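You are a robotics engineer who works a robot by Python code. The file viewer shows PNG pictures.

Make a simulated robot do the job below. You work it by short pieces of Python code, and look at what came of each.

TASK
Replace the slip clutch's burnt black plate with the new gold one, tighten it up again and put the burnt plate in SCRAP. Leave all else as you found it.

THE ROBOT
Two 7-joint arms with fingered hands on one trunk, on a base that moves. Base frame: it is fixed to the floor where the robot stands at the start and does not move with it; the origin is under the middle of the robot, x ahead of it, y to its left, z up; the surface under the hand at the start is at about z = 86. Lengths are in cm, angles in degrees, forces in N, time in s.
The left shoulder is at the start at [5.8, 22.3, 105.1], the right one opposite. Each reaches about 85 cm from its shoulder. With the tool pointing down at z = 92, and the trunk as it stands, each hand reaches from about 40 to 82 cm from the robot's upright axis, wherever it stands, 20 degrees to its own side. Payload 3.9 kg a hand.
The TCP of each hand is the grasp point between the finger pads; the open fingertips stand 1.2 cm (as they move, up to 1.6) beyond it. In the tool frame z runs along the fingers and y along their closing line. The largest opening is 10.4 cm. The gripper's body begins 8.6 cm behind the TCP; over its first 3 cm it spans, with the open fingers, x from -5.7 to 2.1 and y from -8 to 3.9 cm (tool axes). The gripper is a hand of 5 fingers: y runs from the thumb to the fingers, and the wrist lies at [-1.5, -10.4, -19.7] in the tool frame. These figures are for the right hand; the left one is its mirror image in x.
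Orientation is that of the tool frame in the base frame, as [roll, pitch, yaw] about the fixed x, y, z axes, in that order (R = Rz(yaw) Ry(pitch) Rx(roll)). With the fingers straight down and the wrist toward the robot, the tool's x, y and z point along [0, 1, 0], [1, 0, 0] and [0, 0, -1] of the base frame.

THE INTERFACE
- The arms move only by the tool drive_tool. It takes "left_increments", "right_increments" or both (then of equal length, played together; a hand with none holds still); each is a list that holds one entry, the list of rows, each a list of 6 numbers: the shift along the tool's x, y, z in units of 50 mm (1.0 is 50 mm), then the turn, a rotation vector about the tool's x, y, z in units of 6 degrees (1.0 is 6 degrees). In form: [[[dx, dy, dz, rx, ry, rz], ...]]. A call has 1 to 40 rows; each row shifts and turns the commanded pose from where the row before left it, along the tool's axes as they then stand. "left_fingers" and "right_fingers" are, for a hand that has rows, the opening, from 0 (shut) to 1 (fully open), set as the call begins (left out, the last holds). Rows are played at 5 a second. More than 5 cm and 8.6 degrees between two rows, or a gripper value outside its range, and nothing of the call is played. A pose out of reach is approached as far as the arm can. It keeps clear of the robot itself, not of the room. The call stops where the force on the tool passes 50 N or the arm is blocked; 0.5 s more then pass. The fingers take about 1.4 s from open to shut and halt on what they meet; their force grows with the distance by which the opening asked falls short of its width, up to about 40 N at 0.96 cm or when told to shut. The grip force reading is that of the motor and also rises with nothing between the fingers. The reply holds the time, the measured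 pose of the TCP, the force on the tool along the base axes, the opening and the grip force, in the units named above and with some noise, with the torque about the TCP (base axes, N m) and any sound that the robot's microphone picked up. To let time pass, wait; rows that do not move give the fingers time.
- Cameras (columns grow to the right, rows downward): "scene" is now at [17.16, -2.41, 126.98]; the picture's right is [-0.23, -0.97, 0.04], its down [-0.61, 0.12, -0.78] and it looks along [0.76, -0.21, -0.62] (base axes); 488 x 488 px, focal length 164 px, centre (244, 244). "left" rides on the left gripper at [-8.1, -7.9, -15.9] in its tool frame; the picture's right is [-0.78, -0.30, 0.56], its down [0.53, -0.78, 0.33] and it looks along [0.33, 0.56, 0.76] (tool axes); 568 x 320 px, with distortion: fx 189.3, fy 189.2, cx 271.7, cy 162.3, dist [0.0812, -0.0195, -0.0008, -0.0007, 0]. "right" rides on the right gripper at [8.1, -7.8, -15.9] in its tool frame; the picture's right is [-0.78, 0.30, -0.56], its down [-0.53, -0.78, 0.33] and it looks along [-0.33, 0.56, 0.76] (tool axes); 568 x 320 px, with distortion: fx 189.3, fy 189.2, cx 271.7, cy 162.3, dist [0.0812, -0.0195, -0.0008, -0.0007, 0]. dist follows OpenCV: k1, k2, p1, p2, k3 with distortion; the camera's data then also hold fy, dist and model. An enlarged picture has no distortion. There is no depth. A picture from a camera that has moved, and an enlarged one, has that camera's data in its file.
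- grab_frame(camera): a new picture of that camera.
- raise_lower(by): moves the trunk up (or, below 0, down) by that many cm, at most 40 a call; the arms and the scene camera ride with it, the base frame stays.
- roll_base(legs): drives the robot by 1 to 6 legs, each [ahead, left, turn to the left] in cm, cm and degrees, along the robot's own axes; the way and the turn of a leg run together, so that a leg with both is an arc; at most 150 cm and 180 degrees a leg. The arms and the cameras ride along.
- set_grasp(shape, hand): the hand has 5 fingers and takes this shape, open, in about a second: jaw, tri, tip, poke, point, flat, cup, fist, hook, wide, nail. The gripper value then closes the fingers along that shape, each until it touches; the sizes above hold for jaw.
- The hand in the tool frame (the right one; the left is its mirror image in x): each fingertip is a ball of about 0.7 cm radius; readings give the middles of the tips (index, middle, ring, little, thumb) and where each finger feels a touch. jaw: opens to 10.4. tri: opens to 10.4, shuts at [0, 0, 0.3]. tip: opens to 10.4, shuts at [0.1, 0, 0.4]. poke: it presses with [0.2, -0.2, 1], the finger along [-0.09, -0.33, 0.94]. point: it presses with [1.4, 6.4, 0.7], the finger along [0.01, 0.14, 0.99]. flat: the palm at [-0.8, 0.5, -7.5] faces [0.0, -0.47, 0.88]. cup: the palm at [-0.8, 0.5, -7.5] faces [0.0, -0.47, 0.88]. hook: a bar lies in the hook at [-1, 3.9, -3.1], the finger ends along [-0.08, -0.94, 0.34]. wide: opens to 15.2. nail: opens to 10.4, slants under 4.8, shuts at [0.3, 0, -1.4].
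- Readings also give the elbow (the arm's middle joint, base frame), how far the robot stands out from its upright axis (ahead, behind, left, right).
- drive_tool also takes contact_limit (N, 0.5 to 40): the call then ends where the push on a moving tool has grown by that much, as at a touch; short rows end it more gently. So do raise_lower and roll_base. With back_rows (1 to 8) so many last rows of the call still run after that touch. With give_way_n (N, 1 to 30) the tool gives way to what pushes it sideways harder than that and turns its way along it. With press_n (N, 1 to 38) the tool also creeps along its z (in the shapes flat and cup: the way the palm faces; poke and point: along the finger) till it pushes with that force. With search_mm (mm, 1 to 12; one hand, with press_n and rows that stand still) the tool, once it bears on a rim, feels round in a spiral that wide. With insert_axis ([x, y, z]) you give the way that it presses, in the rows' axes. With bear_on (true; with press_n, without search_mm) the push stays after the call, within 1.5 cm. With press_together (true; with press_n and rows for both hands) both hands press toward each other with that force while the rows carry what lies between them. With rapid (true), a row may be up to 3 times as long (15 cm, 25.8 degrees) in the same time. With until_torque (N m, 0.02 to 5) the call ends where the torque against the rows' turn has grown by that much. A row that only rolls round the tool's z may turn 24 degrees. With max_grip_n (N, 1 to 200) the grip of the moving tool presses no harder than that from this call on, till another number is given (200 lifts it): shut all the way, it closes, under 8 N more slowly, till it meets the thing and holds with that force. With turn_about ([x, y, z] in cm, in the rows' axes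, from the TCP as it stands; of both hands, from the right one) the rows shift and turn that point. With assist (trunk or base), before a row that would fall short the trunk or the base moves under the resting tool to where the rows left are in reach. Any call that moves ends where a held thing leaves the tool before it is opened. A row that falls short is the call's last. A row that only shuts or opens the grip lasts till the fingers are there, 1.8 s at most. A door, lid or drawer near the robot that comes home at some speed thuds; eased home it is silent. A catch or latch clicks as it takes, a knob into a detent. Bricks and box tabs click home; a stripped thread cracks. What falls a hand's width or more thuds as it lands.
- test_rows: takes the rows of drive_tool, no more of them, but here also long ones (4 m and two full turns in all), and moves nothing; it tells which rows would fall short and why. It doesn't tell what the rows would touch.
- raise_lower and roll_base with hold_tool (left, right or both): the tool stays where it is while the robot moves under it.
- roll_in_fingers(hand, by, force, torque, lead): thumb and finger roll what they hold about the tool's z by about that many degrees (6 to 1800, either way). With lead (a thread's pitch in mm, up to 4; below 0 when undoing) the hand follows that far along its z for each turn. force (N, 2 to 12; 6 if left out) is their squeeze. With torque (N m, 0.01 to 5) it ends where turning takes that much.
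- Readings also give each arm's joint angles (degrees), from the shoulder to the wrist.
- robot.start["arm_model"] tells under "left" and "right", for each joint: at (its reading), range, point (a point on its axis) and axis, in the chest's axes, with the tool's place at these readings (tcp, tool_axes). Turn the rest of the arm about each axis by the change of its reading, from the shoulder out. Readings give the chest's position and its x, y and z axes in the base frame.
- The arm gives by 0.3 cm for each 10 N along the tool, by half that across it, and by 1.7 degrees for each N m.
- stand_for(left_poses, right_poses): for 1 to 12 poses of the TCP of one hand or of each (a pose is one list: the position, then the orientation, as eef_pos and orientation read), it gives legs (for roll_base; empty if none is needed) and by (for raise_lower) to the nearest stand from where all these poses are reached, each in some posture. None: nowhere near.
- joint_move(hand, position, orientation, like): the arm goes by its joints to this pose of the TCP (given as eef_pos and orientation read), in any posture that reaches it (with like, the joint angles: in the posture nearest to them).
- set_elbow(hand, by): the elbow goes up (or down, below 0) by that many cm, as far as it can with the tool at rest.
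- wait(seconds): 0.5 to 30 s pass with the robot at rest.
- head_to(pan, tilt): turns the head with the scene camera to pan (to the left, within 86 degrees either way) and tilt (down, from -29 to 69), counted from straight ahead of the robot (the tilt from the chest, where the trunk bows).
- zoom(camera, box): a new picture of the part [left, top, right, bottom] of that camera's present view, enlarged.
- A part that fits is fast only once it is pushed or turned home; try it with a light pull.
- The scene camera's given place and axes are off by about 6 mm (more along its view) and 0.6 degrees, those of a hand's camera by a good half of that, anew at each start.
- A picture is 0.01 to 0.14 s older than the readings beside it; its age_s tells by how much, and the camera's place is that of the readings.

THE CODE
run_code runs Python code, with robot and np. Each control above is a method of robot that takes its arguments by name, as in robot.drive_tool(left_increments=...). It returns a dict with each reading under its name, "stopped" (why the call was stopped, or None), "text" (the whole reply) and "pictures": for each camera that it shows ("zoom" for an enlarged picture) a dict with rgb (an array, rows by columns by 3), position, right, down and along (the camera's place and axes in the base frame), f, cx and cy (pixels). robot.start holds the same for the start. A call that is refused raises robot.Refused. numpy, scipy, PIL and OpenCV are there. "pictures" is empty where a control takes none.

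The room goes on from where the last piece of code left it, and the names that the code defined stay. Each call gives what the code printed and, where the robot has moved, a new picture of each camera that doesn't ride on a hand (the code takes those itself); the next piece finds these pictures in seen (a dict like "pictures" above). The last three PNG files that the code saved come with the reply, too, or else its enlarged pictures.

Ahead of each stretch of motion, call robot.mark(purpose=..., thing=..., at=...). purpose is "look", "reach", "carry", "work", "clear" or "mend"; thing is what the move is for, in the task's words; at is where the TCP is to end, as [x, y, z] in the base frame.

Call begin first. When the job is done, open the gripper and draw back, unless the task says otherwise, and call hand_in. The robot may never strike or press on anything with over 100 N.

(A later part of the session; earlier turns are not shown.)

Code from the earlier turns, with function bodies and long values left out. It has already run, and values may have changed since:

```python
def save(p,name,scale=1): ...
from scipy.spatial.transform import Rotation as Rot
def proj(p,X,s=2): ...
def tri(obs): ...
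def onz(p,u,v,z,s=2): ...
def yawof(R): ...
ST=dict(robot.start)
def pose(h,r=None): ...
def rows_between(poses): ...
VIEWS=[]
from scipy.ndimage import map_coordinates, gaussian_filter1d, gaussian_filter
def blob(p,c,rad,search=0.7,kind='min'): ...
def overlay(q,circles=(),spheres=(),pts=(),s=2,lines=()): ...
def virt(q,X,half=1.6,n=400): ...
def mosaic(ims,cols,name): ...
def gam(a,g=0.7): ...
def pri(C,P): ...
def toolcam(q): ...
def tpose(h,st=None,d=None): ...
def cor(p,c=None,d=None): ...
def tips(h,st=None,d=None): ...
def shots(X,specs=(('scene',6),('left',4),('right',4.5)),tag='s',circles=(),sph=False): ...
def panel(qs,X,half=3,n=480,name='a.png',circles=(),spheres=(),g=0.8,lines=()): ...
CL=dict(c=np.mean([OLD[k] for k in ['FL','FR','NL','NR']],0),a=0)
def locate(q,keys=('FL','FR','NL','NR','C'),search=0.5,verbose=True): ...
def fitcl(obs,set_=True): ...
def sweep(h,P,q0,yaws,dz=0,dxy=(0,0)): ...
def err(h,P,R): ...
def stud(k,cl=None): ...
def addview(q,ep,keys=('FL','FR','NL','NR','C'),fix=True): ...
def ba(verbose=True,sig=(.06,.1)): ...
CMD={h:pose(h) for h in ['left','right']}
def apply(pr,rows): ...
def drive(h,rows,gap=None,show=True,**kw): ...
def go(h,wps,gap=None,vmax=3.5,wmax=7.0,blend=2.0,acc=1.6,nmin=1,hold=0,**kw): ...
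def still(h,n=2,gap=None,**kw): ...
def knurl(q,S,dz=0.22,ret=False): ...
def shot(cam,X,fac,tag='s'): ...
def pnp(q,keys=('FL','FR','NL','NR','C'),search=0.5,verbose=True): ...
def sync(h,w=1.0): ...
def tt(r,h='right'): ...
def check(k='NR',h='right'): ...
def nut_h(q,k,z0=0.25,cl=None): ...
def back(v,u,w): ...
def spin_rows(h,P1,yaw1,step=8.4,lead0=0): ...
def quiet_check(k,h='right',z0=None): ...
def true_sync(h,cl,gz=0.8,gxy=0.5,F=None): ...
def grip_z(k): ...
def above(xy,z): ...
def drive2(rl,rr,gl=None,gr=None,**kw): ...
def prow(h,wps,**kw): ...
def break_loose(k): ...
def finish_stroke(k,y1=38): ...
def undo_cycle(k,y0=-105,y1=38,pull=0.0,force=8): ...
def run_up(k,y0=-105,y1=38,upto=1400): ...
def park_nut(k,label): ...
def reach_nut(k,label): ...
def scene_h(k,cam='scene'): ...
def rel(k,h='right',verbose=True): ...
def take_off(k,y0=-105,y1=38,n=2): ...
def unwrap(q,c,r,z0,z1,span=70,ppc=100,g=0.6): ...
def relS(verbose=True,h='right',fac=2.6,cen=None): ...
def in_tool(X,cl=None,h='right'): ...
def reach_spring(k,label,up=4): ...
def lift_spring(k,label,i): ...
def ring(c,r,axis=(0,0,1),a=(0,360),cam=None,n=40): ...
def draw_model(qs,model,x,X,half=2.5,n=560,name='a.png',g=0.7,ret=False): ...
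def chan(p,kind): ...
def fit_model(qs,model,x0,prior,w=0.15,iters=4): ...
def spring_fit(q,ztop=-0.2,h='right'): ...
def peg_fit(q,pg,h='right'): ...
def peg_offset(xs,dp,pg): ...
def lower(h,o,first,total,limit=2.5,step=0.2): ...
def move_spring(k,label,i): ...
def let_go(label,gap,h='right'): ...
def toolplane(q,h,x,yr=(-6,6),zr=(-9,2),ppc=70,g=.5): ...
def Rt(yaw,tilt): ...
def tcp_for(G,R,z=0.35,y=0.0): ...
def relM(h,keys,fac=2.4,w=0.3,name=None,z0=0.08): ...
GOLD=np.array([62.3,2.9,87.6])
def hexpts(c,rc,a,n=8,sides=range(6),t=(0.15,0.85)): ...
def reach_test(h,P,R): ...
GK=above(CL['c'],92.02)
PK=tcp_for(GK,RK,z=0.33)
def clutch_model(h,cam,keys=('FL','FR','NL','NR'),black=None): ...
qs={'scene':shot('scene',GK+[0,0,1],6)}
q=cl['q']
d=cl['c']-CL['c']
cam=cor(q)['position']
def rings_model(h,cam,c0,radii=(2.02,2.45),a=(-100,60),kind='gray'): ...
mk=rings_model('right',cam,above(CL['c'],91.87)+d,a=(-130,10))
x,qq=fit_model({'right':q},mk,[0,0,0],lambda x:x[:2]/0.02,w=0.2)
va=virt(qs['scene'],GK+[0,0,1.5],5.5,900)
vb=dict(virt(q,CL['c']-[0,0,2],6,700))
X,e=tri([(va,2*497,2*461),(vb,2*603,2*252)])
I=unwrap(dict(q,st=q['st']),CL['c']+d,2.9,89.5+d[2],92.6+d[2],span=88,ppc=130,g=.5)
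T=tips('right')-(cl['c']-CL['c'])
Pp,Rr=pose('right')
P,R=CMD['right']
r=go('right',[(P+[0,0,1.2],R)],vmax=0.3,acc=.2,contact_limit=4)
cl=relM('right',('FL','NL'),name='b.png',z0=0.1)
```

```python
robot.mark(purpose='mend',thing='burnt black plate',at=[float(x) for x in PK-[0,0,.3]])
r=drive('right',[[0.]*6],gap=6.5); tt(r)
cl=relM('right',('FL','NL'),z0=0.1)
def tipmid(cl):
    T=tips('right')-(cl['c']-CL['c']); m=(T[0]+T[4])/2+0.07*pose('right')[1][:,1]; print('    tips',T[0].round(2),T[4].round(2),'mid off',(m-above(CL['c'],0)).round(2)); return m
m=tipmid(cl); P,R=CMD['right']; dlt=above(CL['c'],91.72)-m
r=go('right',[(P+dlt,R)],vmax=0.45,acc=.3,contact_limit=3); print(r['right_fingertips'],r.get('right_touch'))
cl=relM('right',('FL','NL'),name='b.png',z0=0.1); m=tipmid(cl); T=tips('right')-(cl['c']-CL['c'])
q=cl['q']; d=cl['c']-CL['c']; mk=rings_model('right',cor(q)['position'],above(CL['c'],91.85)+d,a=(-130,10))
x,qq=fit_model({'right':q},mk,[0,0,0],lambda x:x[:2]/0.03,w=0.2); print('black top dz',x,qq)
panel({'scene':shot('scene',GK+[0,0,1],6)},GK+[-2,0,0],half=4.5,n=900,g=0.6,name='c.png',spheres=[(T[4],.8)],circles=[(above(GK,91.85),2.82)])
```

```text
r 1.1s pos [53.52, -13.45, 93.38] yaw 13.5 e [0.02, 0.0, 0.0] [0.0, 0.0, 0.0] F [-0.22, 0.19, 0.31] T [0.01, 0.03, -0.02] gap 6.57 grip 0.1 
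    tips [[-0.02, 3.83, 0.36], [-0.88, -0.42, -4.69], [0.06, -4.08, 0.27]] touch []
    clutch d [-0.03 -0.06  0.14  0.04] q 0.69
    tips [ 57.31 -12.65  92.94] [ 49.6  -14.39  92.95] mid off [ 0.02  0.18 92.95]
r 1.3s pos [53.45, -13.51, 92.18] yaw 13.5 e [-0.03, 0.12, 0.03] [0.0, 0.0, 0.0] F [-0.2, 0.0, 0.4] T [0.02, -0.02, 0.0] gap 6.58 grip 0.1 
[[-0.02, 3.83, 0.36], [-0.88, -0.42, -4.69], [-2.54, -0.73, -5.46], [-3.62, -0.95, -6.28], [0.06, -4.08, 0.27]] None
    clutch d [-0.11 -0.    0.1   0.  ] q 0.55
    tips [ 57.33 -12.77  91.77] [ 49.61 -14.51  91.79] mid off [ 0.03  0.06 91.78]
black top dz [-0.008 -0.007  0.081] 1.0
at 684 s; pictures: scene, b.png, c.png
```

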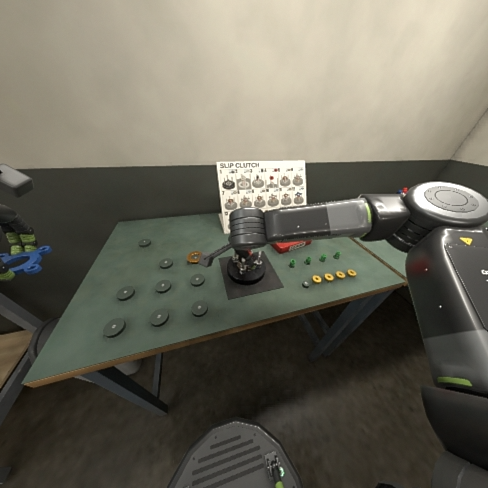

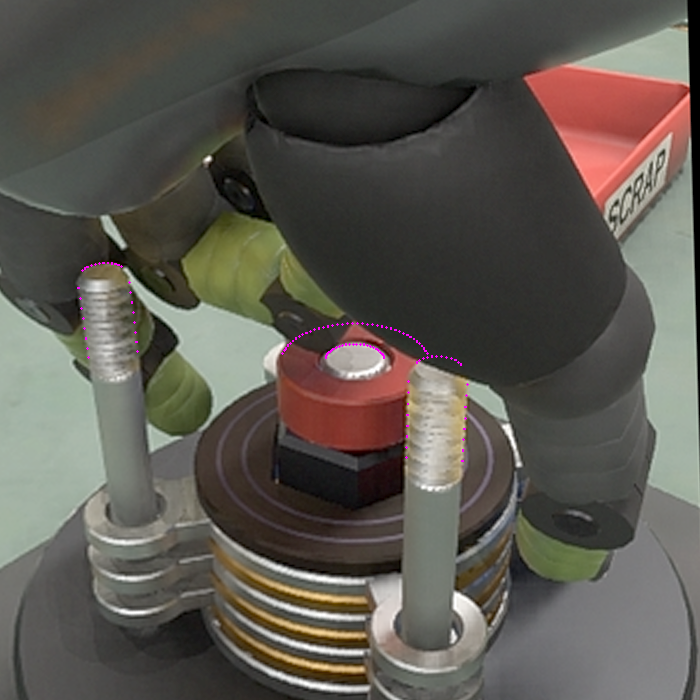

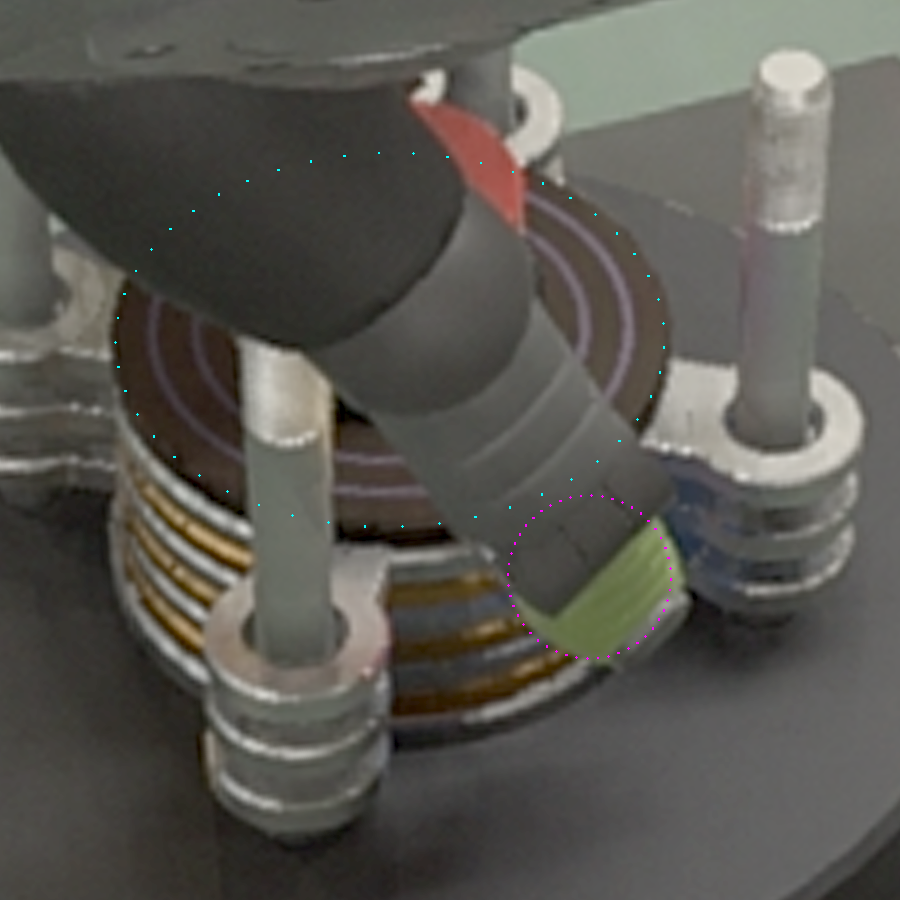

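```python
r=still('right',6,gap=0,max_grip_n=8); tt(r)
Pp,Rr=pose('right'); print([ (Pp+Rr@np.array(t)-(cl['c']-CL['c'])).round(2) for t in r['right_touch'] if t])
q0=shot('right',CL['c']-[0,0,4],3)
robot.mark(purpose='carry',thing='burnt black plate',at=[66,-35,88])
P,R=CMD['right']
r=go('right',[(P+[0,0,0.5],R)],vmax=0.15,acc=.15,contact_limit=4,hold=2); tt(r)
q1=shot('right',CL['c']-[0,0,4],3)
mosaic([gam(virt(x,CL['c']-[0,0,4],4.5,700)['rgb'],.6) for x in (q0,q1)],2,'a.png')
```

```text
r 2.1s pos [53.46, -13.46, 92.18] yaw 13.5 e [-0.02, 0.17, 0.03] [-0.0, 0.1, -0.0] F [0.77, 0.46, 0.19] T [0.01, 0.06, -0.06] gap 5.25 grip 7.8 
    tips [[0.0, 3.25, 0.42], [-0.94, -0.19, -5.79], [-0.01, -3.62, 0.26]] touch [[-0.11, 2.78, 0.41], [-0.12, -2.94, 0.46]]
[array([ 56.34, -13.06,  91.75]), array([ 50.78, -14.42,  91.69])]
r 1.6s pos [53.6, -13.6, 92.62] yaw 13.6 e [0.12, 0.03, -0.03] [0.0, -0.0, 0.1] F [0.36, 2.35, -1.79] T [0.04, 0.0, 0.01] gap 5.24 grip 8.0 
    tips [[0.0, 3.25, 0.42], [-0.92, -0.21, -5.96], [0.07, -3.51, 0.36]] touch [[0.05, 2.72, 0.42], [-0.04, -3.01, 0.36]]
at 688 s; pictures: scene, a.png
```

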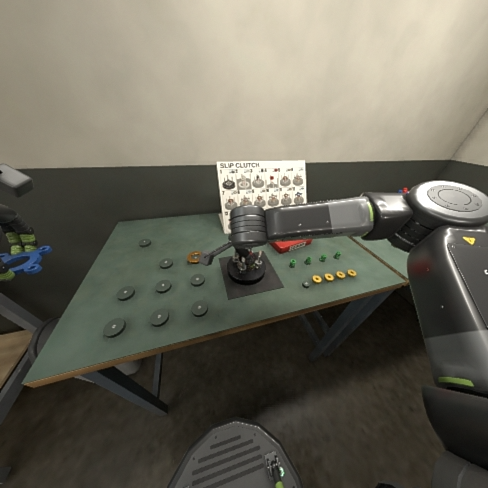

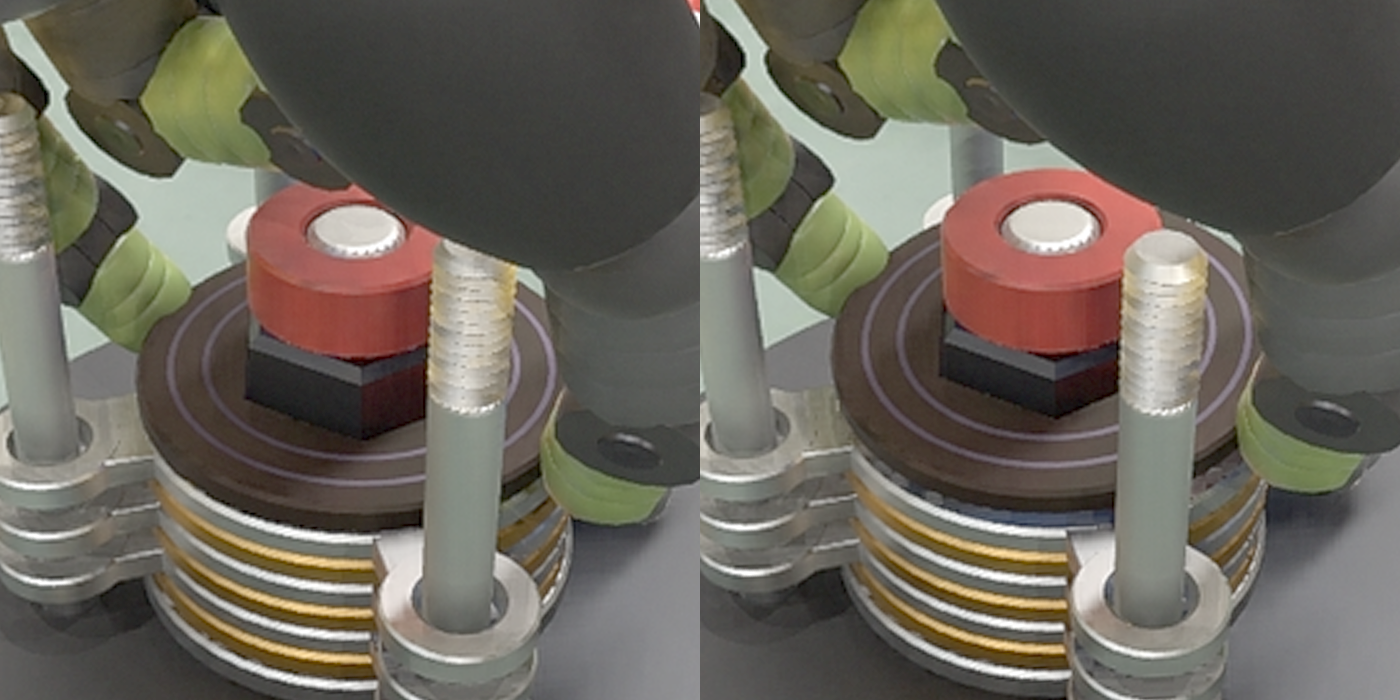

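```python
P,R=CMD['right']
r=go('right',[(P+[0.02,0.12,0.3],R),(P+[0.02,0.14,1.3],R)],vmax=0.2,acc=.2,blend=.1,contact_limit=4,hold=2); tt(r)
q1=shot('right',CL['c']-[0,0,3],3); ims=[gam(virt(q1,CL['c']-[0,0,3],4.5,600)['rgb'],.6)]
if not r['stopped'] and abs(r['right_mean force'][2])<2.5:
    P,R=CMD['right']
    r=go('right',[(P+[0,0,4.2],R)],vmax=0.6,acc=.3,contact_limit=4); tt(r)
    q1=shot('right',CL['c']-[0,0,0],2.6); ims.append(gam(virt(q1,CL['c']-[0,0,0],5.5,600)['rgb'],.6))
mosaic(ims,2,'a.png')
```

```text
r 2.2s pos [53.49, -13.5, 93.95] yaw 13.5 e [-0.01, -0.01, -0.0] [0.0, 0.0, 0.0] F [0.27, -0.2, -0.53] T [0.0, -0.03, 0.04] gap 5.23 grip 8.2 
    tips [[0.0, 3.25, 0.42], [-0.92, -0.21, -5.96], [-0.05, -3.53, 0.27]] touch [[-0.09, 2.8, 0.44], [-0.12, -3.05, 0.41]]
r 2.3s pos [53.63, -13.44, 98.24] yaw 13.6 e [0.13, 0.05, 0.09] [0.0, -0.0, 0.1] F [-0.5, 0.9, -0.7] T [-0.01, 0.0, 0.02] gap 5.23 grip 7.9 
    tips [[0.0, 3.25, 0.42], [-0.92, -0.21, -5.96], [-0.05, -3.53, 0.27]] touch [[-0.14, 2.84, 0.39], [-0.18, -3.01, 0.4]]
at 692 s; pictures: scene, a.png
```

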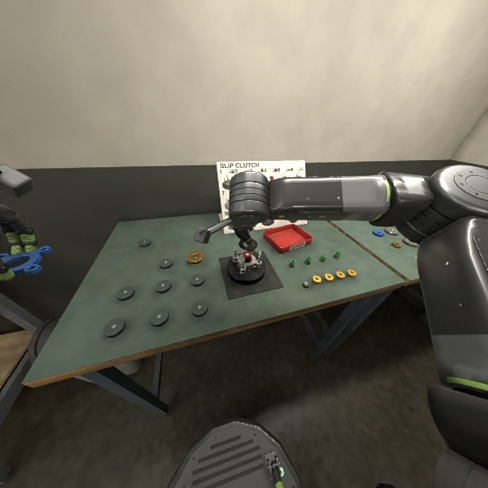

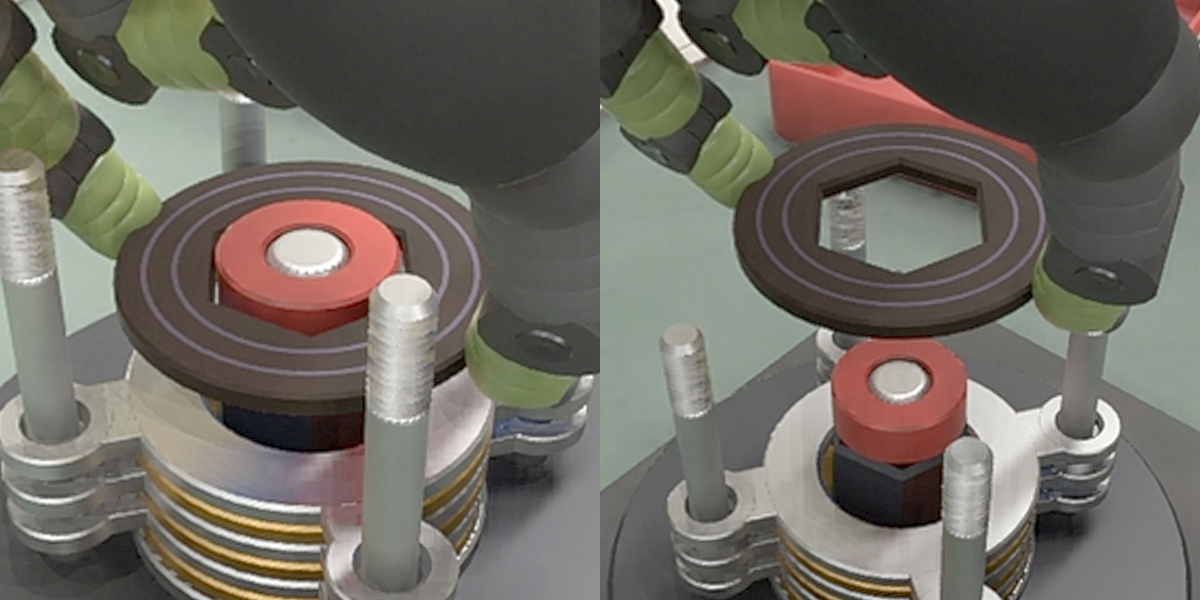

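```python
QHUB=shot('right',CL['c']-[0,0,3],3)
qc=shot('scene',[76,-22,90],3); print('card corners',[onz(cor(qc),*uv,86.1).round(1) for uv in []])
P,R=CMD['right']; RT=Rt(8,-23); TP=tcp_for(above([66.5,-35.2],87.9),RT)
wps=[(P+[0,0,1.8],R),(above(P[:2]*.35+TP[:2]*.65,99),RT),(above(TP,93.5),RT),(TP,RT)]
rows=prow('right',wps,blend=2.5,vmax=2.6,acc=0.7); print(robot.test_rows(right_increments=[rows])['text'][:80])
r=drive('right',rows); tt(r)
if not r['stopped']:
    P,R=CMD['right']; r=go('right',[(P-[0,0,1.0],R)],vmax=0.17,acc=.3,contact_limit=2.5); tt(r)
P=pose('right')[0]; panel({'scene':shot('scene',P,6),'right':shot('right',P,2)},P,half=7,n=600)
```

```text
card corners []
every row is in reach
right fingertips at the last pose, as now bent (base frame
r 4.3s pos [66.6, -35.02, 88.2] yaw 8.1 e [0.12, 0.04, -0.02] [0.0, -0.1, 0.1] F [0.3, -0.4, -1.2] T [0.04, -0.01, 0.01] gap 5.19 grip 8.2 
    tips [[0.0, 3.25, 0.42], [-0.92, -0.21, -5.96], [-0.05, -3.53, 0.27]] touch [[-0.1, 2.76, 0.51], [-0.12, -3.0, 0.38]]
r 1.7s pos [66.59, -34.93, 87.49] yaw 8.2 e [0.11, 0.13, 0.27] [0.0, -0.2, 0.2] F [-0.2, -0.6, 0.1] T [0.04, -0.05, 0.01] gap 5.17 grip 7.8 STOP: stopped in row 6 (right hand): the force on the tool changed by as much as was asked; the commanded pose now lies on the row's line, as far along as the tool got
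    tips [[0.0, 3.25, 0.42], [-0.92, -0.21, -5.96], [-0.02, -3.5, 0.34]] touch [[0.01, 2.85, 0.63], [-0.06, -3.04, 0.37]]
at 698 s; pictures: scene, a.png
```

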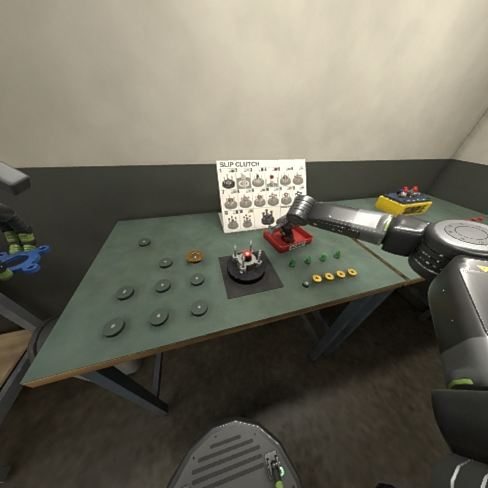

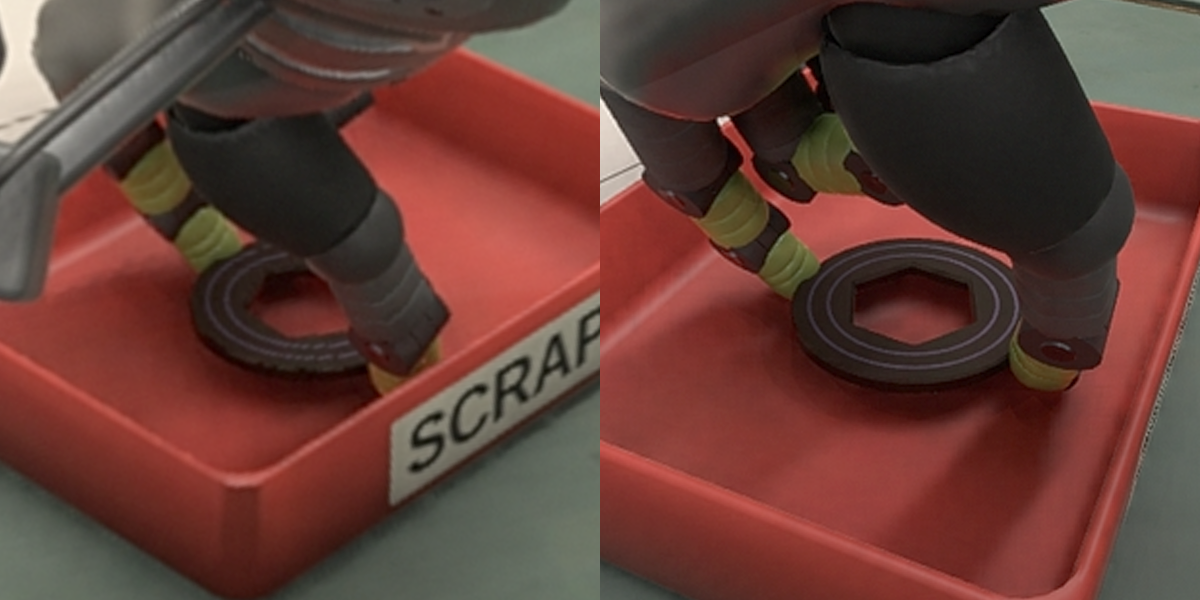

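```python
def plate_model(cams,c0,a0,arcs=None,sides=None,dark=True):
    """x: centre offset (3), tilt about x,y (deg), hex angle; top face of a friction plate"""
    def model(x):
        c=c0+x[:3]; Rm=Rot.from_rotvec(np.radians([x[3],x[4],0])).as_matrix(); ax=Rm[:,2]; m=[]; s=-1 if dark else 1
        for h,cam in cams.items():
            a=(arcs or {}).get(h,(-178,178))
            for rr_ in (2.02,2.45):
                m.append((h,)+ring(c,rr_-.035,ax,a,cam,50)+('R',s)); m.append((h,)+ring(c,rr_+.035,ax,a,cam,50)+('R',-s))
            for X,N in hexpts(np.zeros(3),1.585,a0+x[5],n=10):
                if N[0]@(cam-c)>0.25*np.linalg.norm((cam-c)[:2]): m.append((h,c+(X-[0,0,.02])@Rm.T,N@Rm.T,'gold',1))
        return m
    return model
vg={'scene':shot('scene',GOLD,6),'right':VIEWS[[i for i,v in enumerate(VIEWS) if v['cam']=='right' and 'gs' in v.get('obs',{})][-1]]}
mg=plate_model({h:cor(q)['position'] for h,q in vg.items()},np.array([62.45,3.0,87.62]),0)
xg,qq=fit_model(vg,mg,np.zeros(6),lambda x:np.r_[x[2]/0.1,x[3:5]/0.1],w=0.18,iters=5); print(xg,qq)
GOLD=np.array([62.45,3.0,87.62])+xg[:3]; print(GOLD)
draw_model(vg,mg,xg,GOLD,half=3.3,n=550)
robot.mark(purpose='clear',thing='burnt black plate',at=[67,-35,93])
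P,R=CMD['right']; r=drive('right',rows_between([(P,R),(P+[0.35,0.05,0.08],R),(P+[0.6,0.08,0.15],R)])+[[0.]*6]*2,gap=6.4); tt(r)
save(shot('right',P,2),'b.png',1.3)
```

```text
Traceback (most recent call last):
  File "code81", line 15, in <module>
    xg,qq=fit_model(vg,mg,np.zeros(6),lambda x:np.r_[x[2]/0.1,x[3:5]/0.1],w=0.18,iters=5); print(xg,qq)
          ~~~~~~~~~^^^^^^^^^^^^^^^^^^^^^^^^^^^^^^^^^^^^^^^^^^^^^^^^^^^^^^^^^^^^^^^^^^^^^^
  File "code58", line 19, in fit_model
    x=least_squares(f,x,max_nfev=12).x; w=max(w*0.7,0.07)
      ~~~~~~~~~~~~~^^^^^^^^^^^^^^^^^
  File "code58", line 18, in f
    a=raw(x); return np.r_[0.4*np.sign(a)*np.sqrt(np.log1p(a*a)),prior(x)]
  File "code58", line 16, in <lambda>
    raw=lambda x:np.concatenate([(((proj(p,m[1],1)-e)*n).sum(1)/sc)[ok]/0.02 for m,(p,e,n,sc,ok) in zip(model(x),tg)])
                                    ~~~~~~~~~~~~~~^~
ValueError: operands could not be broadcast together with shapes (10,2) (50,2)
at 698 s; pictures: 886_zoom.png
```

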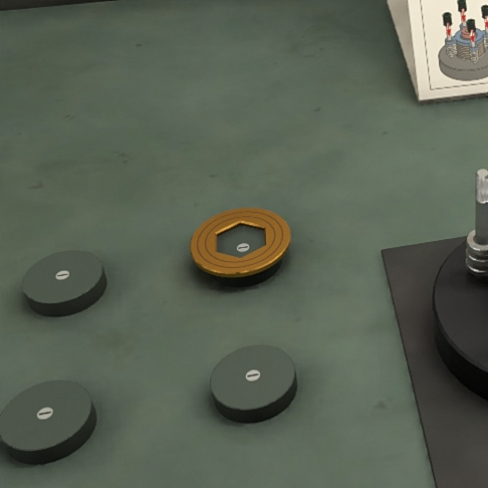

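```python
def plate_model(cams,c0,a0,arcs=None,dark=True,yaw0=0,hexmin=0.25):
    """x: centre offset (3), tilt about x,y (deg), hex angle; top face of a friction plate"""
    vis={h:[i for i,(X,N) in enumerate(hexpts(np.zeros(3),1.585,a0)) if N[0]@(cam-c0)>hexmin*np.linalg.norm((cam-c0)[:2])] for h,cam in cams.items()}
    def model(x):
        c=c0+x[:3]; Rm=Rot.from_rotvec(np.radians([x[3],x[4],0])).as_matrix(); ax=Rm[:,2]; m=[]; s=-1 if dark else 1
        for h,cam in cams.items():
            a=(arcs or {}).get(h,(-178,178))
            for rr_ in (2.02,2.45):
                m.append((h,)+ring(c,rr_-.035,ax,a,cam,50)+('R',s)); m.append((h,)+ring(c,rr_+.035,ax,a,cam,50)+('R',-s))
            for X,N in hexpts(np.zeros(3),1.585,a0+x[5],n=12,sides=vis[h]): m.append((h,c+(X-[0,0,.02])@Rm.T,N@Rm.T,'gold',1))
        return m
    return model
mg=plate_model({h:cor(q)['position'] for h,q in vg.items()},np.array([62.45,3.0,87.62]),0)
xg,qq=fit_model(vg,mg,np.zeros(6),lambda x:np.r_[x[2]/0.1,x[3:5]/0.1],w=0.18,iters=5); print(xg,qq)
GOLD=np.array([62.45,3.0,87.62])+xg[:3]; print(GOLD)
draw_model(vg,mg,xg,GOLD,half=3.3,n=550)
robot.mark(purpose='clear',thing='burnt black plate',at=[67,-35,93])
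P,R=CMD['right']; r=drive('right',rows_between([(P,R),(P+[0.35,0.05,0.08],R),(P+[0.6,0.08,0.15],R)])+[[0.]*6]*2,gap=6.6); tt(r)
save(shot('right',P,2),'b.png',1.3)
```

```text
[ 0.042  0.022 -0.03  -0.025  0.031 -7.554] 0.6326086956521739
[62.492  3.022 87.59 ]
r 1.3s pos [67.11, -35.05, 87.66] yaw 8.1 e [-0.08, -0.2, 0.02] [-0.0, 0.1, -0.0] F [0.04, 0.09, 0.26] T [0.02, -0.01, -0.01] gap 6.72 grip 0.0 
    tips [[-0.08, 3.98, 0.35], [-0.85, -0.33, -4.9], [0.05, -4.15, 0.28]] touch []
at 699 s; pictures: scene, a.png, b.png
```

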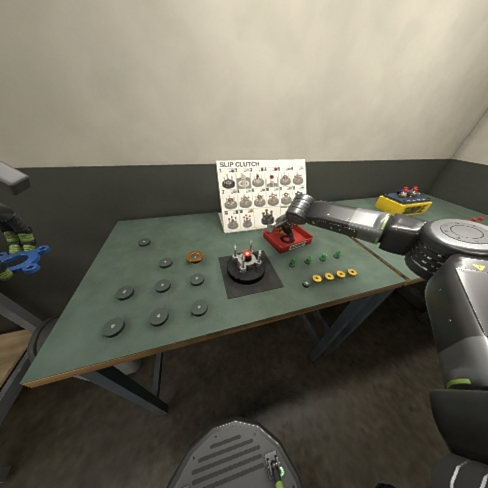

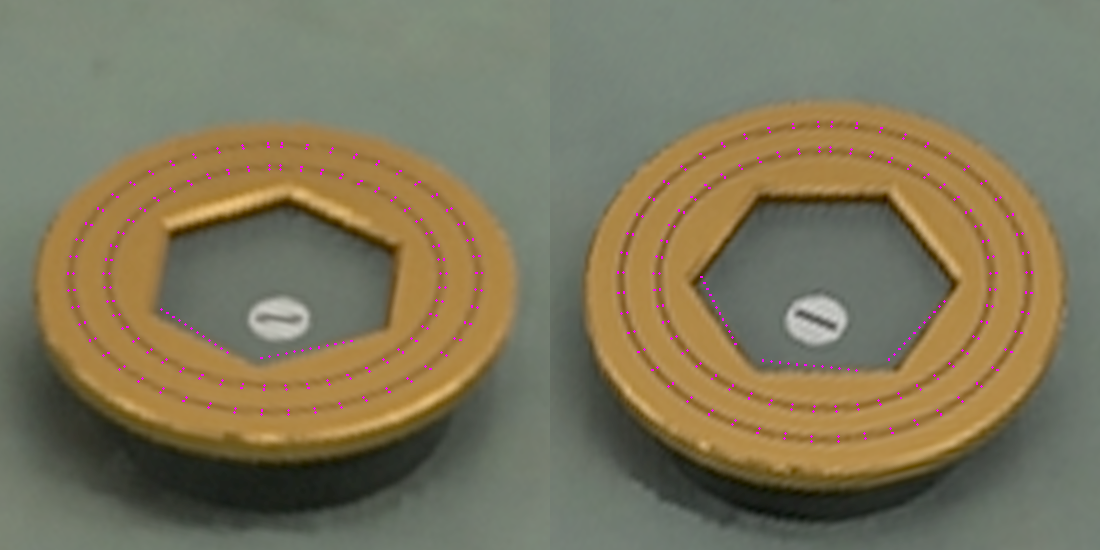

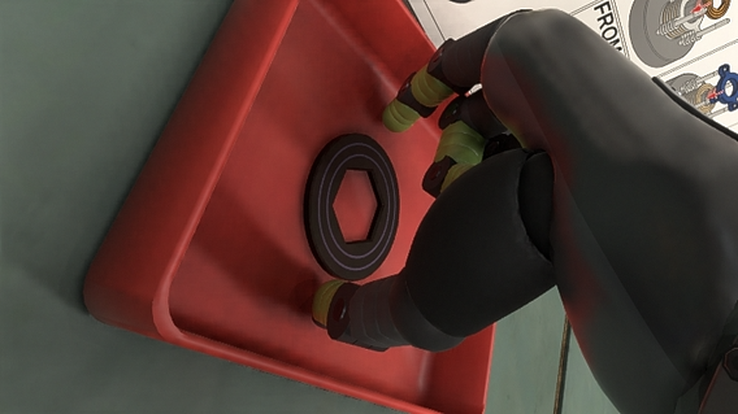

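```python
RG=Rt(0,-23); GG=GOLD-[0,0,0.16]; PG=tcp_for(GG,RG,z=0.33)
robot.mark(purpose='reach',thing='new gold plate',at=[float(x) for x in PG])
P,R=CMD['right']
wps=[(P+[0,0,6],R),(np.array([63.5,-26,101.]),Rt(5,-23)),(np.array([62.5,-3,101.]),RG),(PG+[0,0,7],RG),(PG+[0,0,2.0],RG)]
rows=prow('right',wps,blend=4,vmax=3.2,acc=1.0); print(len(rows),robot.test_rows(right_increments=[rows+rows_between([(PG+[0,0,2],RG),(PG,RG)])])['text'][:200])
r=drive('right',rows); print(ST['right_joint angles'],ST['left_grasp_force'],ST['left_touch'])
def plate_model(cams,c0,a0,arcs=None,dark=True,hexmin=0.25,rc=1.66):
    vis={h:[i for i,(X,N) in enumerate(hexpts(np.zeros(3),rc,a0)) if N[0]@(cam-c0)>hexmin*np.linalg.norm((cam-c0)[:2])] for h,cam in cams.items()}
    def model(x):
        c=c0+x[:3]; Rm=Rot.from_rotvec(np.radians([x[3],x[4],0])).as_matrix(); ax=Rm[:,2]; m=[]; s=-1 if dark else 1
        for h,cam in cams.items():
            a=(arcs or {}).get(h,(-178,178))
            for rr_ in (2.02,2.45):
                m.append((h,)+ring(c,rr_-.035,ax,a,cam,50)+('R',s)); m.append((h,)+ring(c,rr_+.035,ax,a,cam,50)+('R',-s))
            for X,N in hexpts(np.zeros(3),rc+x[6],a0+x[5],n=14,sides=vis[h]): m.append((h,c+(X-[0,0,.02])@Rm.T,N@Rm.T,'gold',1))
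        return m
    return model
def gold_fit(name='a.png'):
    q=shot('right',GOLD,3); m=plate_model({'right':cor(q)['position']},GOLD,0)
    x,qq=fit_model({'right':q},m,np.r_[0,-.05,.08,0,0,0,0],lambda x:np.r_[(x[2]-.08)/0.06,x[3:5]/0.3,x[6]/0.03],w=0.2,iters=6); print('gold d',x.round(2),'q %.2f'%qq)
    draw_model({'right':q},m,x,GOLD+[0,0,.5],half=5,n=800,name=name); return x
xg=gold_fit(); save(shot('left',pose('left')[0],2.2),'b.png',1)
```

```text
21 every row is in reach
right fingertips at the last pose, as now bent (base frame): [[66.6, 2.9, 87.6], [62.3, 4.2, 92.8], [61.9, 3.0, 94.2], [61.8, 2.2, 95.2], [58.4, 3.0, 87.7]]
r 5.2s pos [62.45, 3.23, 90.18] yaw -0.1 e [-0.04, 0.08, 0.45] [-0.0, 0.5, -0.1] F [-0.2, -0.8, 0.4] T [-0.01, 0.03, 0.05] gap 6.73 grip 0.1 
[107.6, -5.0, -95.9, 61.5, -122.0, 91.0, -121.5] 9.9 [[-0.7, 2.6, 0.37], [0.72, 2.64, 0.38], None, None, [-0.11, -3.07, 0.37]]
gold d [-0.   -0.07  0.04  0.04  0.06  0.21  0.02] q 1.00
at 705 s; pictures: scene, a.png, b.png
```

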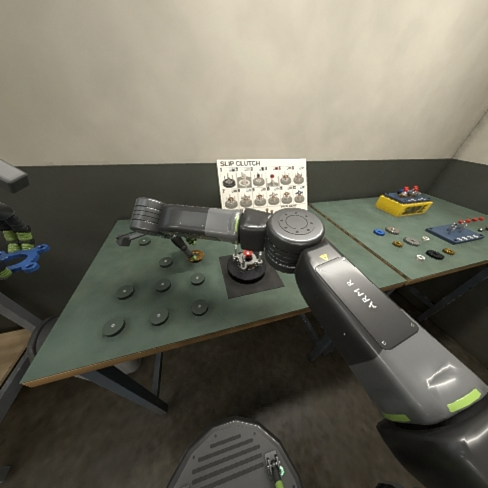

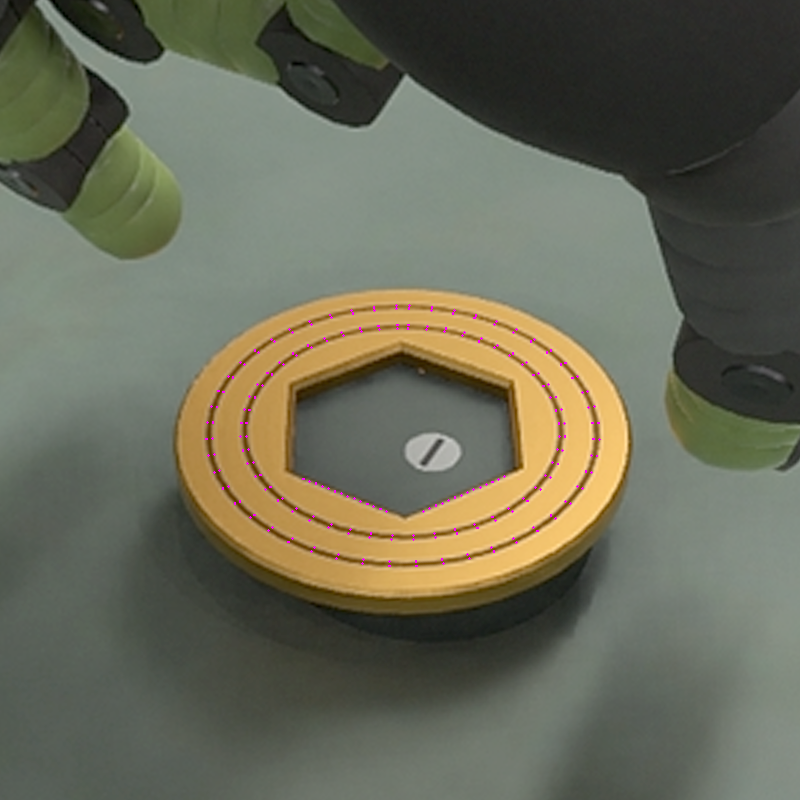

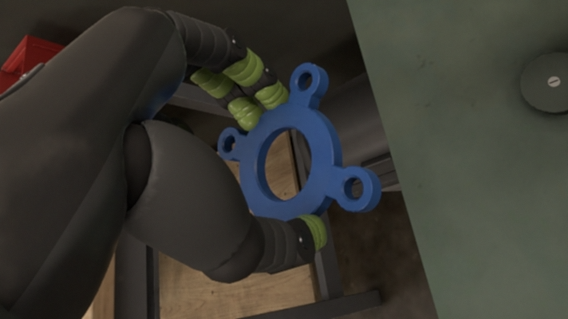

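```python
def tipoff(G,d):
    T=tips('right')-d; m=(T[0]+T[4])/2+0.07*pose('right')[1][:,1]; print('    tips',T[0].round(2),T[4].round(2),'mid off',(m-G).round(2)); return m-G
o=tipoff(GG,xg[:3]); P,R=CMD['right']; tgt=P-o+[0,0,0.08]
r=go('right',[(tgt+[0,0,1.0],R),(tgt,R)],vmax=0.6,acc=.4,blend=.4,contact_limit=3,hold=1)
xg=gold_fit(); o=tipoff(GG,xg[:3])
```

```text
tips [66.43  3.08 89.82] [58.3   3.24 89.9 ] mid off [-0.06  0.14  2.43]
r 1.6s pos [62.63, 3.02, 87.72] yaw -0.1 e [0.08, 0.01, 0.33] [-0.0, 0.6, -0.1] F [-0.2, -0.2, -0.3] T [0.02, 0.0, -0.01] gap 6.73 grip 0.1 
gold d [ 0.06 -0.14  0.03  0.02  0.08  0.15  0.02] q 1.00
    tips [66.55  2.94 87.36] [58.42  3.11 87.45] mid off [ 0.06  0.   -0.03]
at 706 s; pictures: scene, a.png
```

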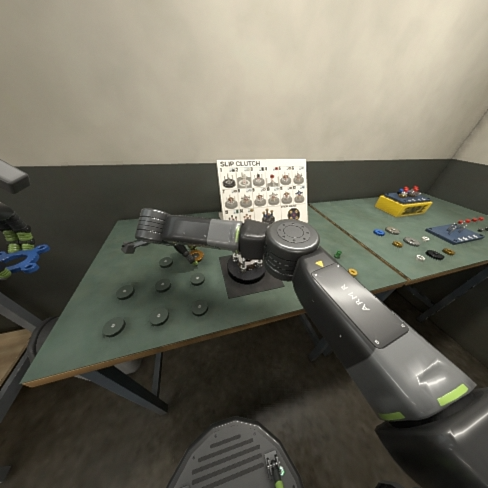

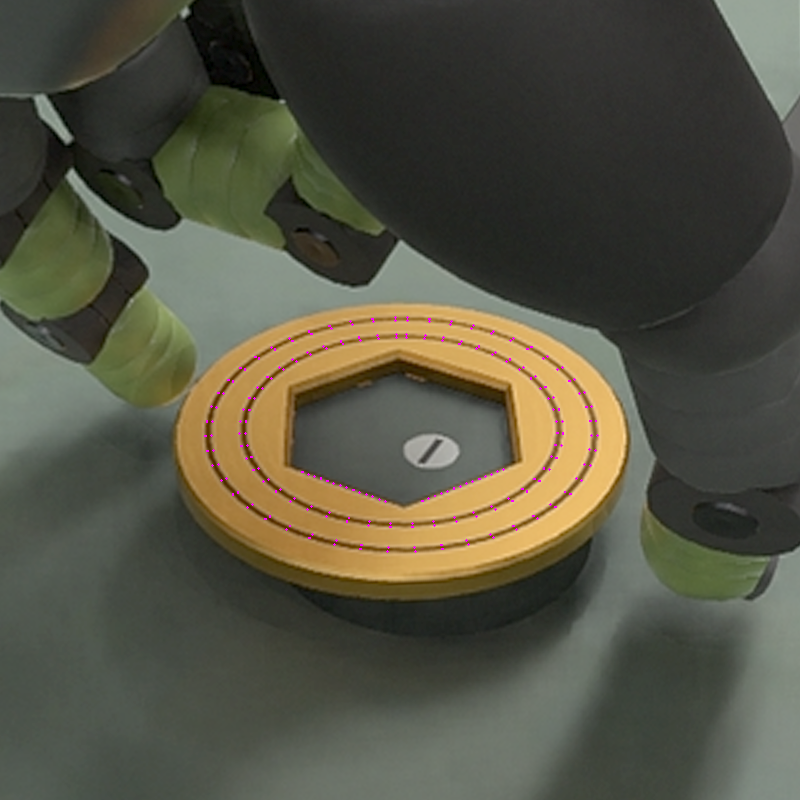

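```python
r=still('right',6,gap=0,max_grip_n=8); tt(r)
def held_fit(name='a.png',arcs=(-140,60),x0=None,ret=False):
    P,R=pose('right'); c0=P+R@np.array([0,-.05,.33])+[0,0,.16]; a0=yawof(R); q=shot('right',c0,3.2)
    m=plate_model({'right':cor(q)['position']},c0,a0,arcs={'right':arcs},rc=1.68)
    x,qq=fit_model({'right':q},m,np.zeros(7),lambda x:np.r_[x[2]/0.15,x[3:5]/5,x[6]/0.02],w=0.2,iters=7); c=c0+x[:3]
    print('    plate top',c.round(2),'in tool',(R.T@(c-P)).round(2),'tilt',x[3:5].round(1),'hex %.1f'%(a0+x[5]),'q %.2f'%qq)
    if name: draw_model({'right':q},m,x,c,half=5,n=700,name=name)
    return dict(c=c,tilt=x[3:5],a=a0+x[5],q=q)
hf=held_fit()
if r['right_grasp_force']>5 and 4.9<r['right_finger_gap']<5.6:
    robot.mark(purpose='carry',thing='new gold plate',at=[float(x) for x in PK])
    true_sync('right',dict(c=CL['c']+xg[:3]),gz=.5,gxy=.5)
    P,R=CMD['right']; RK=Rt(CL['a'],-23)
    wps=[(P+[0,0,5],R),(np.array([60,-2,100.]),Rt(5,-23)),(above(PK,100),RK),(above(PK,97.9),RK)]
    r=go('right',wps,blend=3,vmax=2.6,acc=0.7,hold=1); tt(r)
    hf=held_fit('b.png'); cl=relM('right',('FL','NL'),name='c.png',z0=0.1)
```

```text
r 1.8s pos [62.62, 3.01, 87.71] yaw -0.1 e [0.07, 0.0, 0.32] [-0.0, 0.6, -0.1] F [0.06, -0.1, 0.04] T [-0.01, 0.02, 0.01] gap 5.29 grip 7.8 
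    tips [[0.13, 3.37, 0.37], [-0.92, -0.36, -5.52], [0.07, -3.54, 0.33]] touch [[0.08, 2.79, 0.29], [0.08, -2.98, 0.37]]
    plate top [62.55  2.97 87.63] in tool [-0.   -0.07  0.09] tilt [-0.2  0.2] hex 1.0 q 1.00
r 3.4s pos [53.51, -13.8, 98.05] yaw 13.7 e [0.04, -0.24, 0.15] [0.1, 0.5, -0.2] F [0.7, -0.6, -0.9] T [0.07, 0.0, 0.03] gap 5.25 grip 7.9 
    tips [[0.13, 3.37, 0.37], [-0.92, -0.3, -5.81], [0.07, -3.54, 0.33]] touch [[0.13, 2.8, 0.37], [0.1, -3.0, 0.16]]
    plate top [ 53.43 -13.78  97.95] in tool [ 0.08 -0.08  0.08] tilt [-0.7  0.2] hex 14.1 q 1.00
    clutch d [-0.01 -0.16  0.12  0.12] q 0.59
at 711 s; pictures: scene, a.png, b.png, c.png
```

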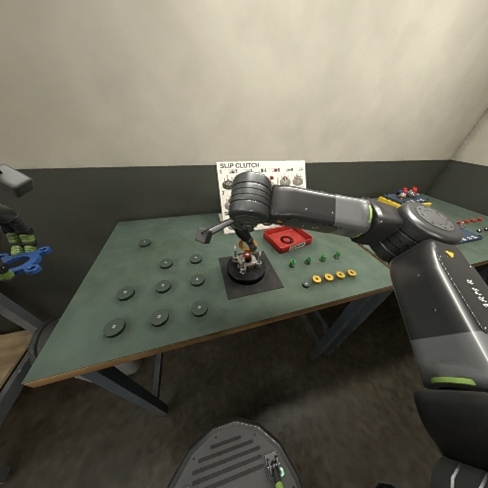

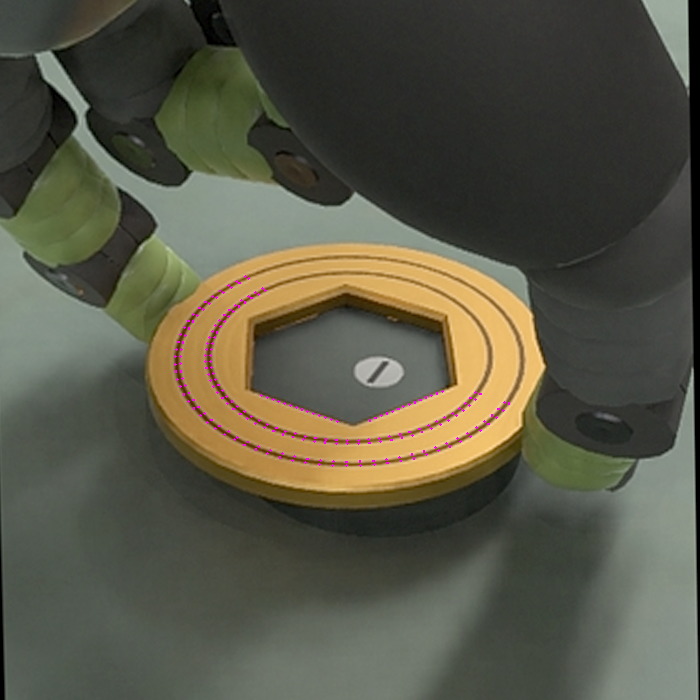

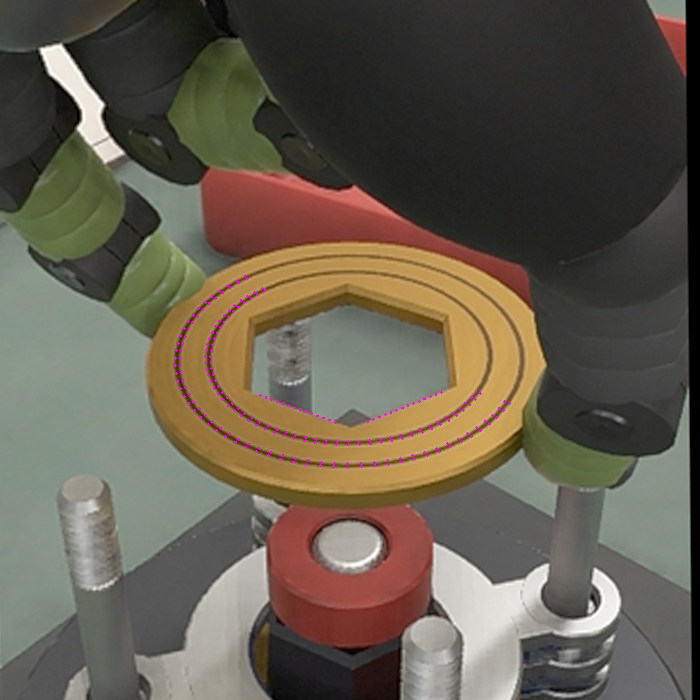

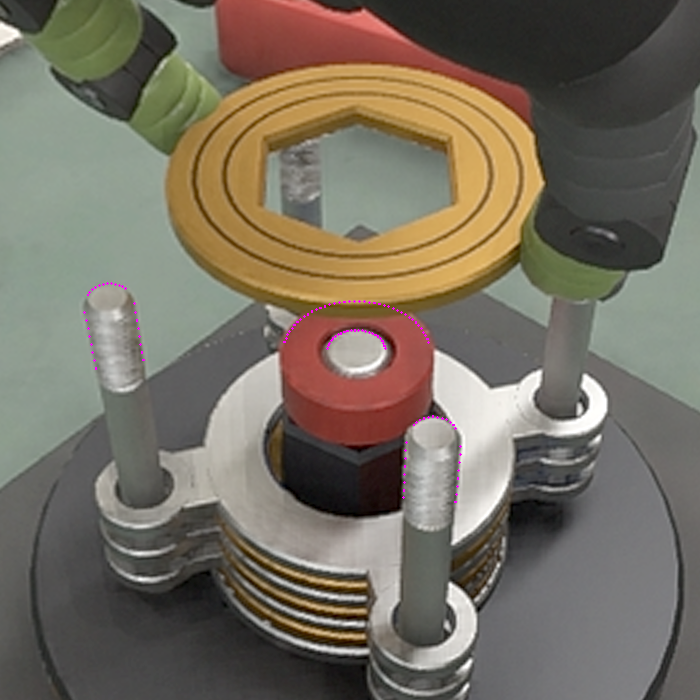

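```python
def edge_angle(q,c,r=1.56,z=(91.7,92.4)):
    p=cor(q); a0=np.degrees(np.arctan2(*(p['position']-c)[1::-1])); ang=np.arange(a0-50,a0+50,0.25); th=np.radians(ang); zz=np.linspace(*z,12)
    X=np.stack([np.broadcast_to(c[0]+r*np.cos(th),(12,len(th))),np.broadcast_to(c[1]+r*np.sin(th),(12,len(th))),np.broadcast_to(zz[:,None],(12,len(th)))],-1); uv=proj(p,X,1)-.5
    v=np.stack([map_coordinates(p['rgb'][...,k].astype(float),[uv[...,1],uv[...,0]],order=1).mean(0) for k in range(3)],1)
    g=np.linalg.norm(gaussian_filter1d(v,4,axis=0,order=1),axis=1); m=np.abs((ang-14+30)%60-30)<10
    return round(float(ang[m][g[m].argmax()]%60),1),round(float(g[m].max()),2),round(a0)
d=cl['c']-CL['c']; qh=shot('right',CL['c']-[0,0,3.5],5); qsn=shot('scene',CL['c']-[0,0,3],6)
print(edge_angle(qh,cl['c'],z=(91.7+d[2],92.4+d[2])),edge_angle(qsn,CL['c']))
unwrap(qh,cl['c'],1.56,91.2,94.2,span=80,ppc=160,g=.4).save('c.png')
o=(cl['c']-hf['c'])*[1,1,0]; P,R=CMD['right']
dz=(93.85+d[2]+0.4+0.45)-hf['c'][2]
r=go('right',[(P+o+[0,0,dz/2],R),(P+o+[0,0,dz],R)],vmax=0.7,acc=.4,contact_limit=3,hold=1); tt(r)
hf=held_fit('a.png')
def clutch_model2(h,cam,keys):
    def model(x):
        cl=dict(c=CL['c']+x[:3],a=CL['a']+x[3]); m=[]
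        for k in keys:
            m.append((h,)+ring(stud(k,cl)-[0,0,.03],0.32,(0,0,1),(115,245),cam,16)+('gray',0))
            S=stud(k,cl); d=(cam-S)*[1,1,0]; d/=np.linalg.norm(d); e=np.cross([0,0,1],d)
            for sg in (1,-1): m.append((h,S+sg*.385*e-np.linspace(.25,3.2,16)[:,None]*[0,0,1.],np.tile(sg*e,(16,1)),'gray',0))
        m.append((h,)+ring(above(cl['c'],93.82+x[2]),1.27,(0,0,1),(105,255),cam,40)+('red',-1))
        m.append((h,)+ring(stud('C',cl)-[0,0,.03],0.50,(0,0,1),(95,265),cam,24)+('min',-1))
        return m
    return model
def relM2(h,keys,name=None,z0=0.1,w=0.2,drop=0):
    q=shot(h,CL['c']-[0,0,1.5],2.6); m0=clutch_model2(h,cor(q)['position'],keys); m=(lambda x:m0(x)[:len(m0(x))-drop])
    x,qq=fit_model({h:q},m,[0.0,-0.1,z0,0],lambda x:np.r_[(x[2]-z0)/0.08,x[3]/0.15],w=w,iters=6); print('    clutch d',x.round(2),'q %.2f'%qq)
    if name: draw_model({h:q},m,x,CL['c']-[0,0,2],half=5,n=800,name=name)
    return dict(c=CL['c']+x[:3],a=CL['a']+x[3],q=q,qq=qq)
cl=relM2('right',('FL','NL'),'b.png'); print('plate - hub',(hf['c']-above(cl['c'],93.85+cl['c'][2]-CL['c'][2])).round(2))
```

```text
(15.3, 0.71, 133) (20.0, 6.04, 163)
r 2.0s pos [53.52, -13.78, 94.97] yaw 13.7 e [-0.02, -0.16, 0.19] [0.1, 0.2, -0.2] F [0.6, 0.0, 1.0] T [0.01, 0.0, 0.02] gap 5.22 grip 8.7 
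    tips [[0.13, 3.37, 0.37], [-0.92, -0.3, -5.81], [0.07, -3.54, 0.33]] touch [[0.17, 2.81, 0.41], [0.09, -3.06, 0.21]]
    plate top [ 53.43 -13.75  94.88] in tool [ 0.08 -0.08  0.06] tilt [-0.9  0. ] hex 14.0 q 0.96
    clutch d [-0.05 -0.12  0.15  0.03] q 0.64
plate - hub [-0.03  0.05  0.88]
at 713 s; pictures: scene, c.png, a.png, b.png
```

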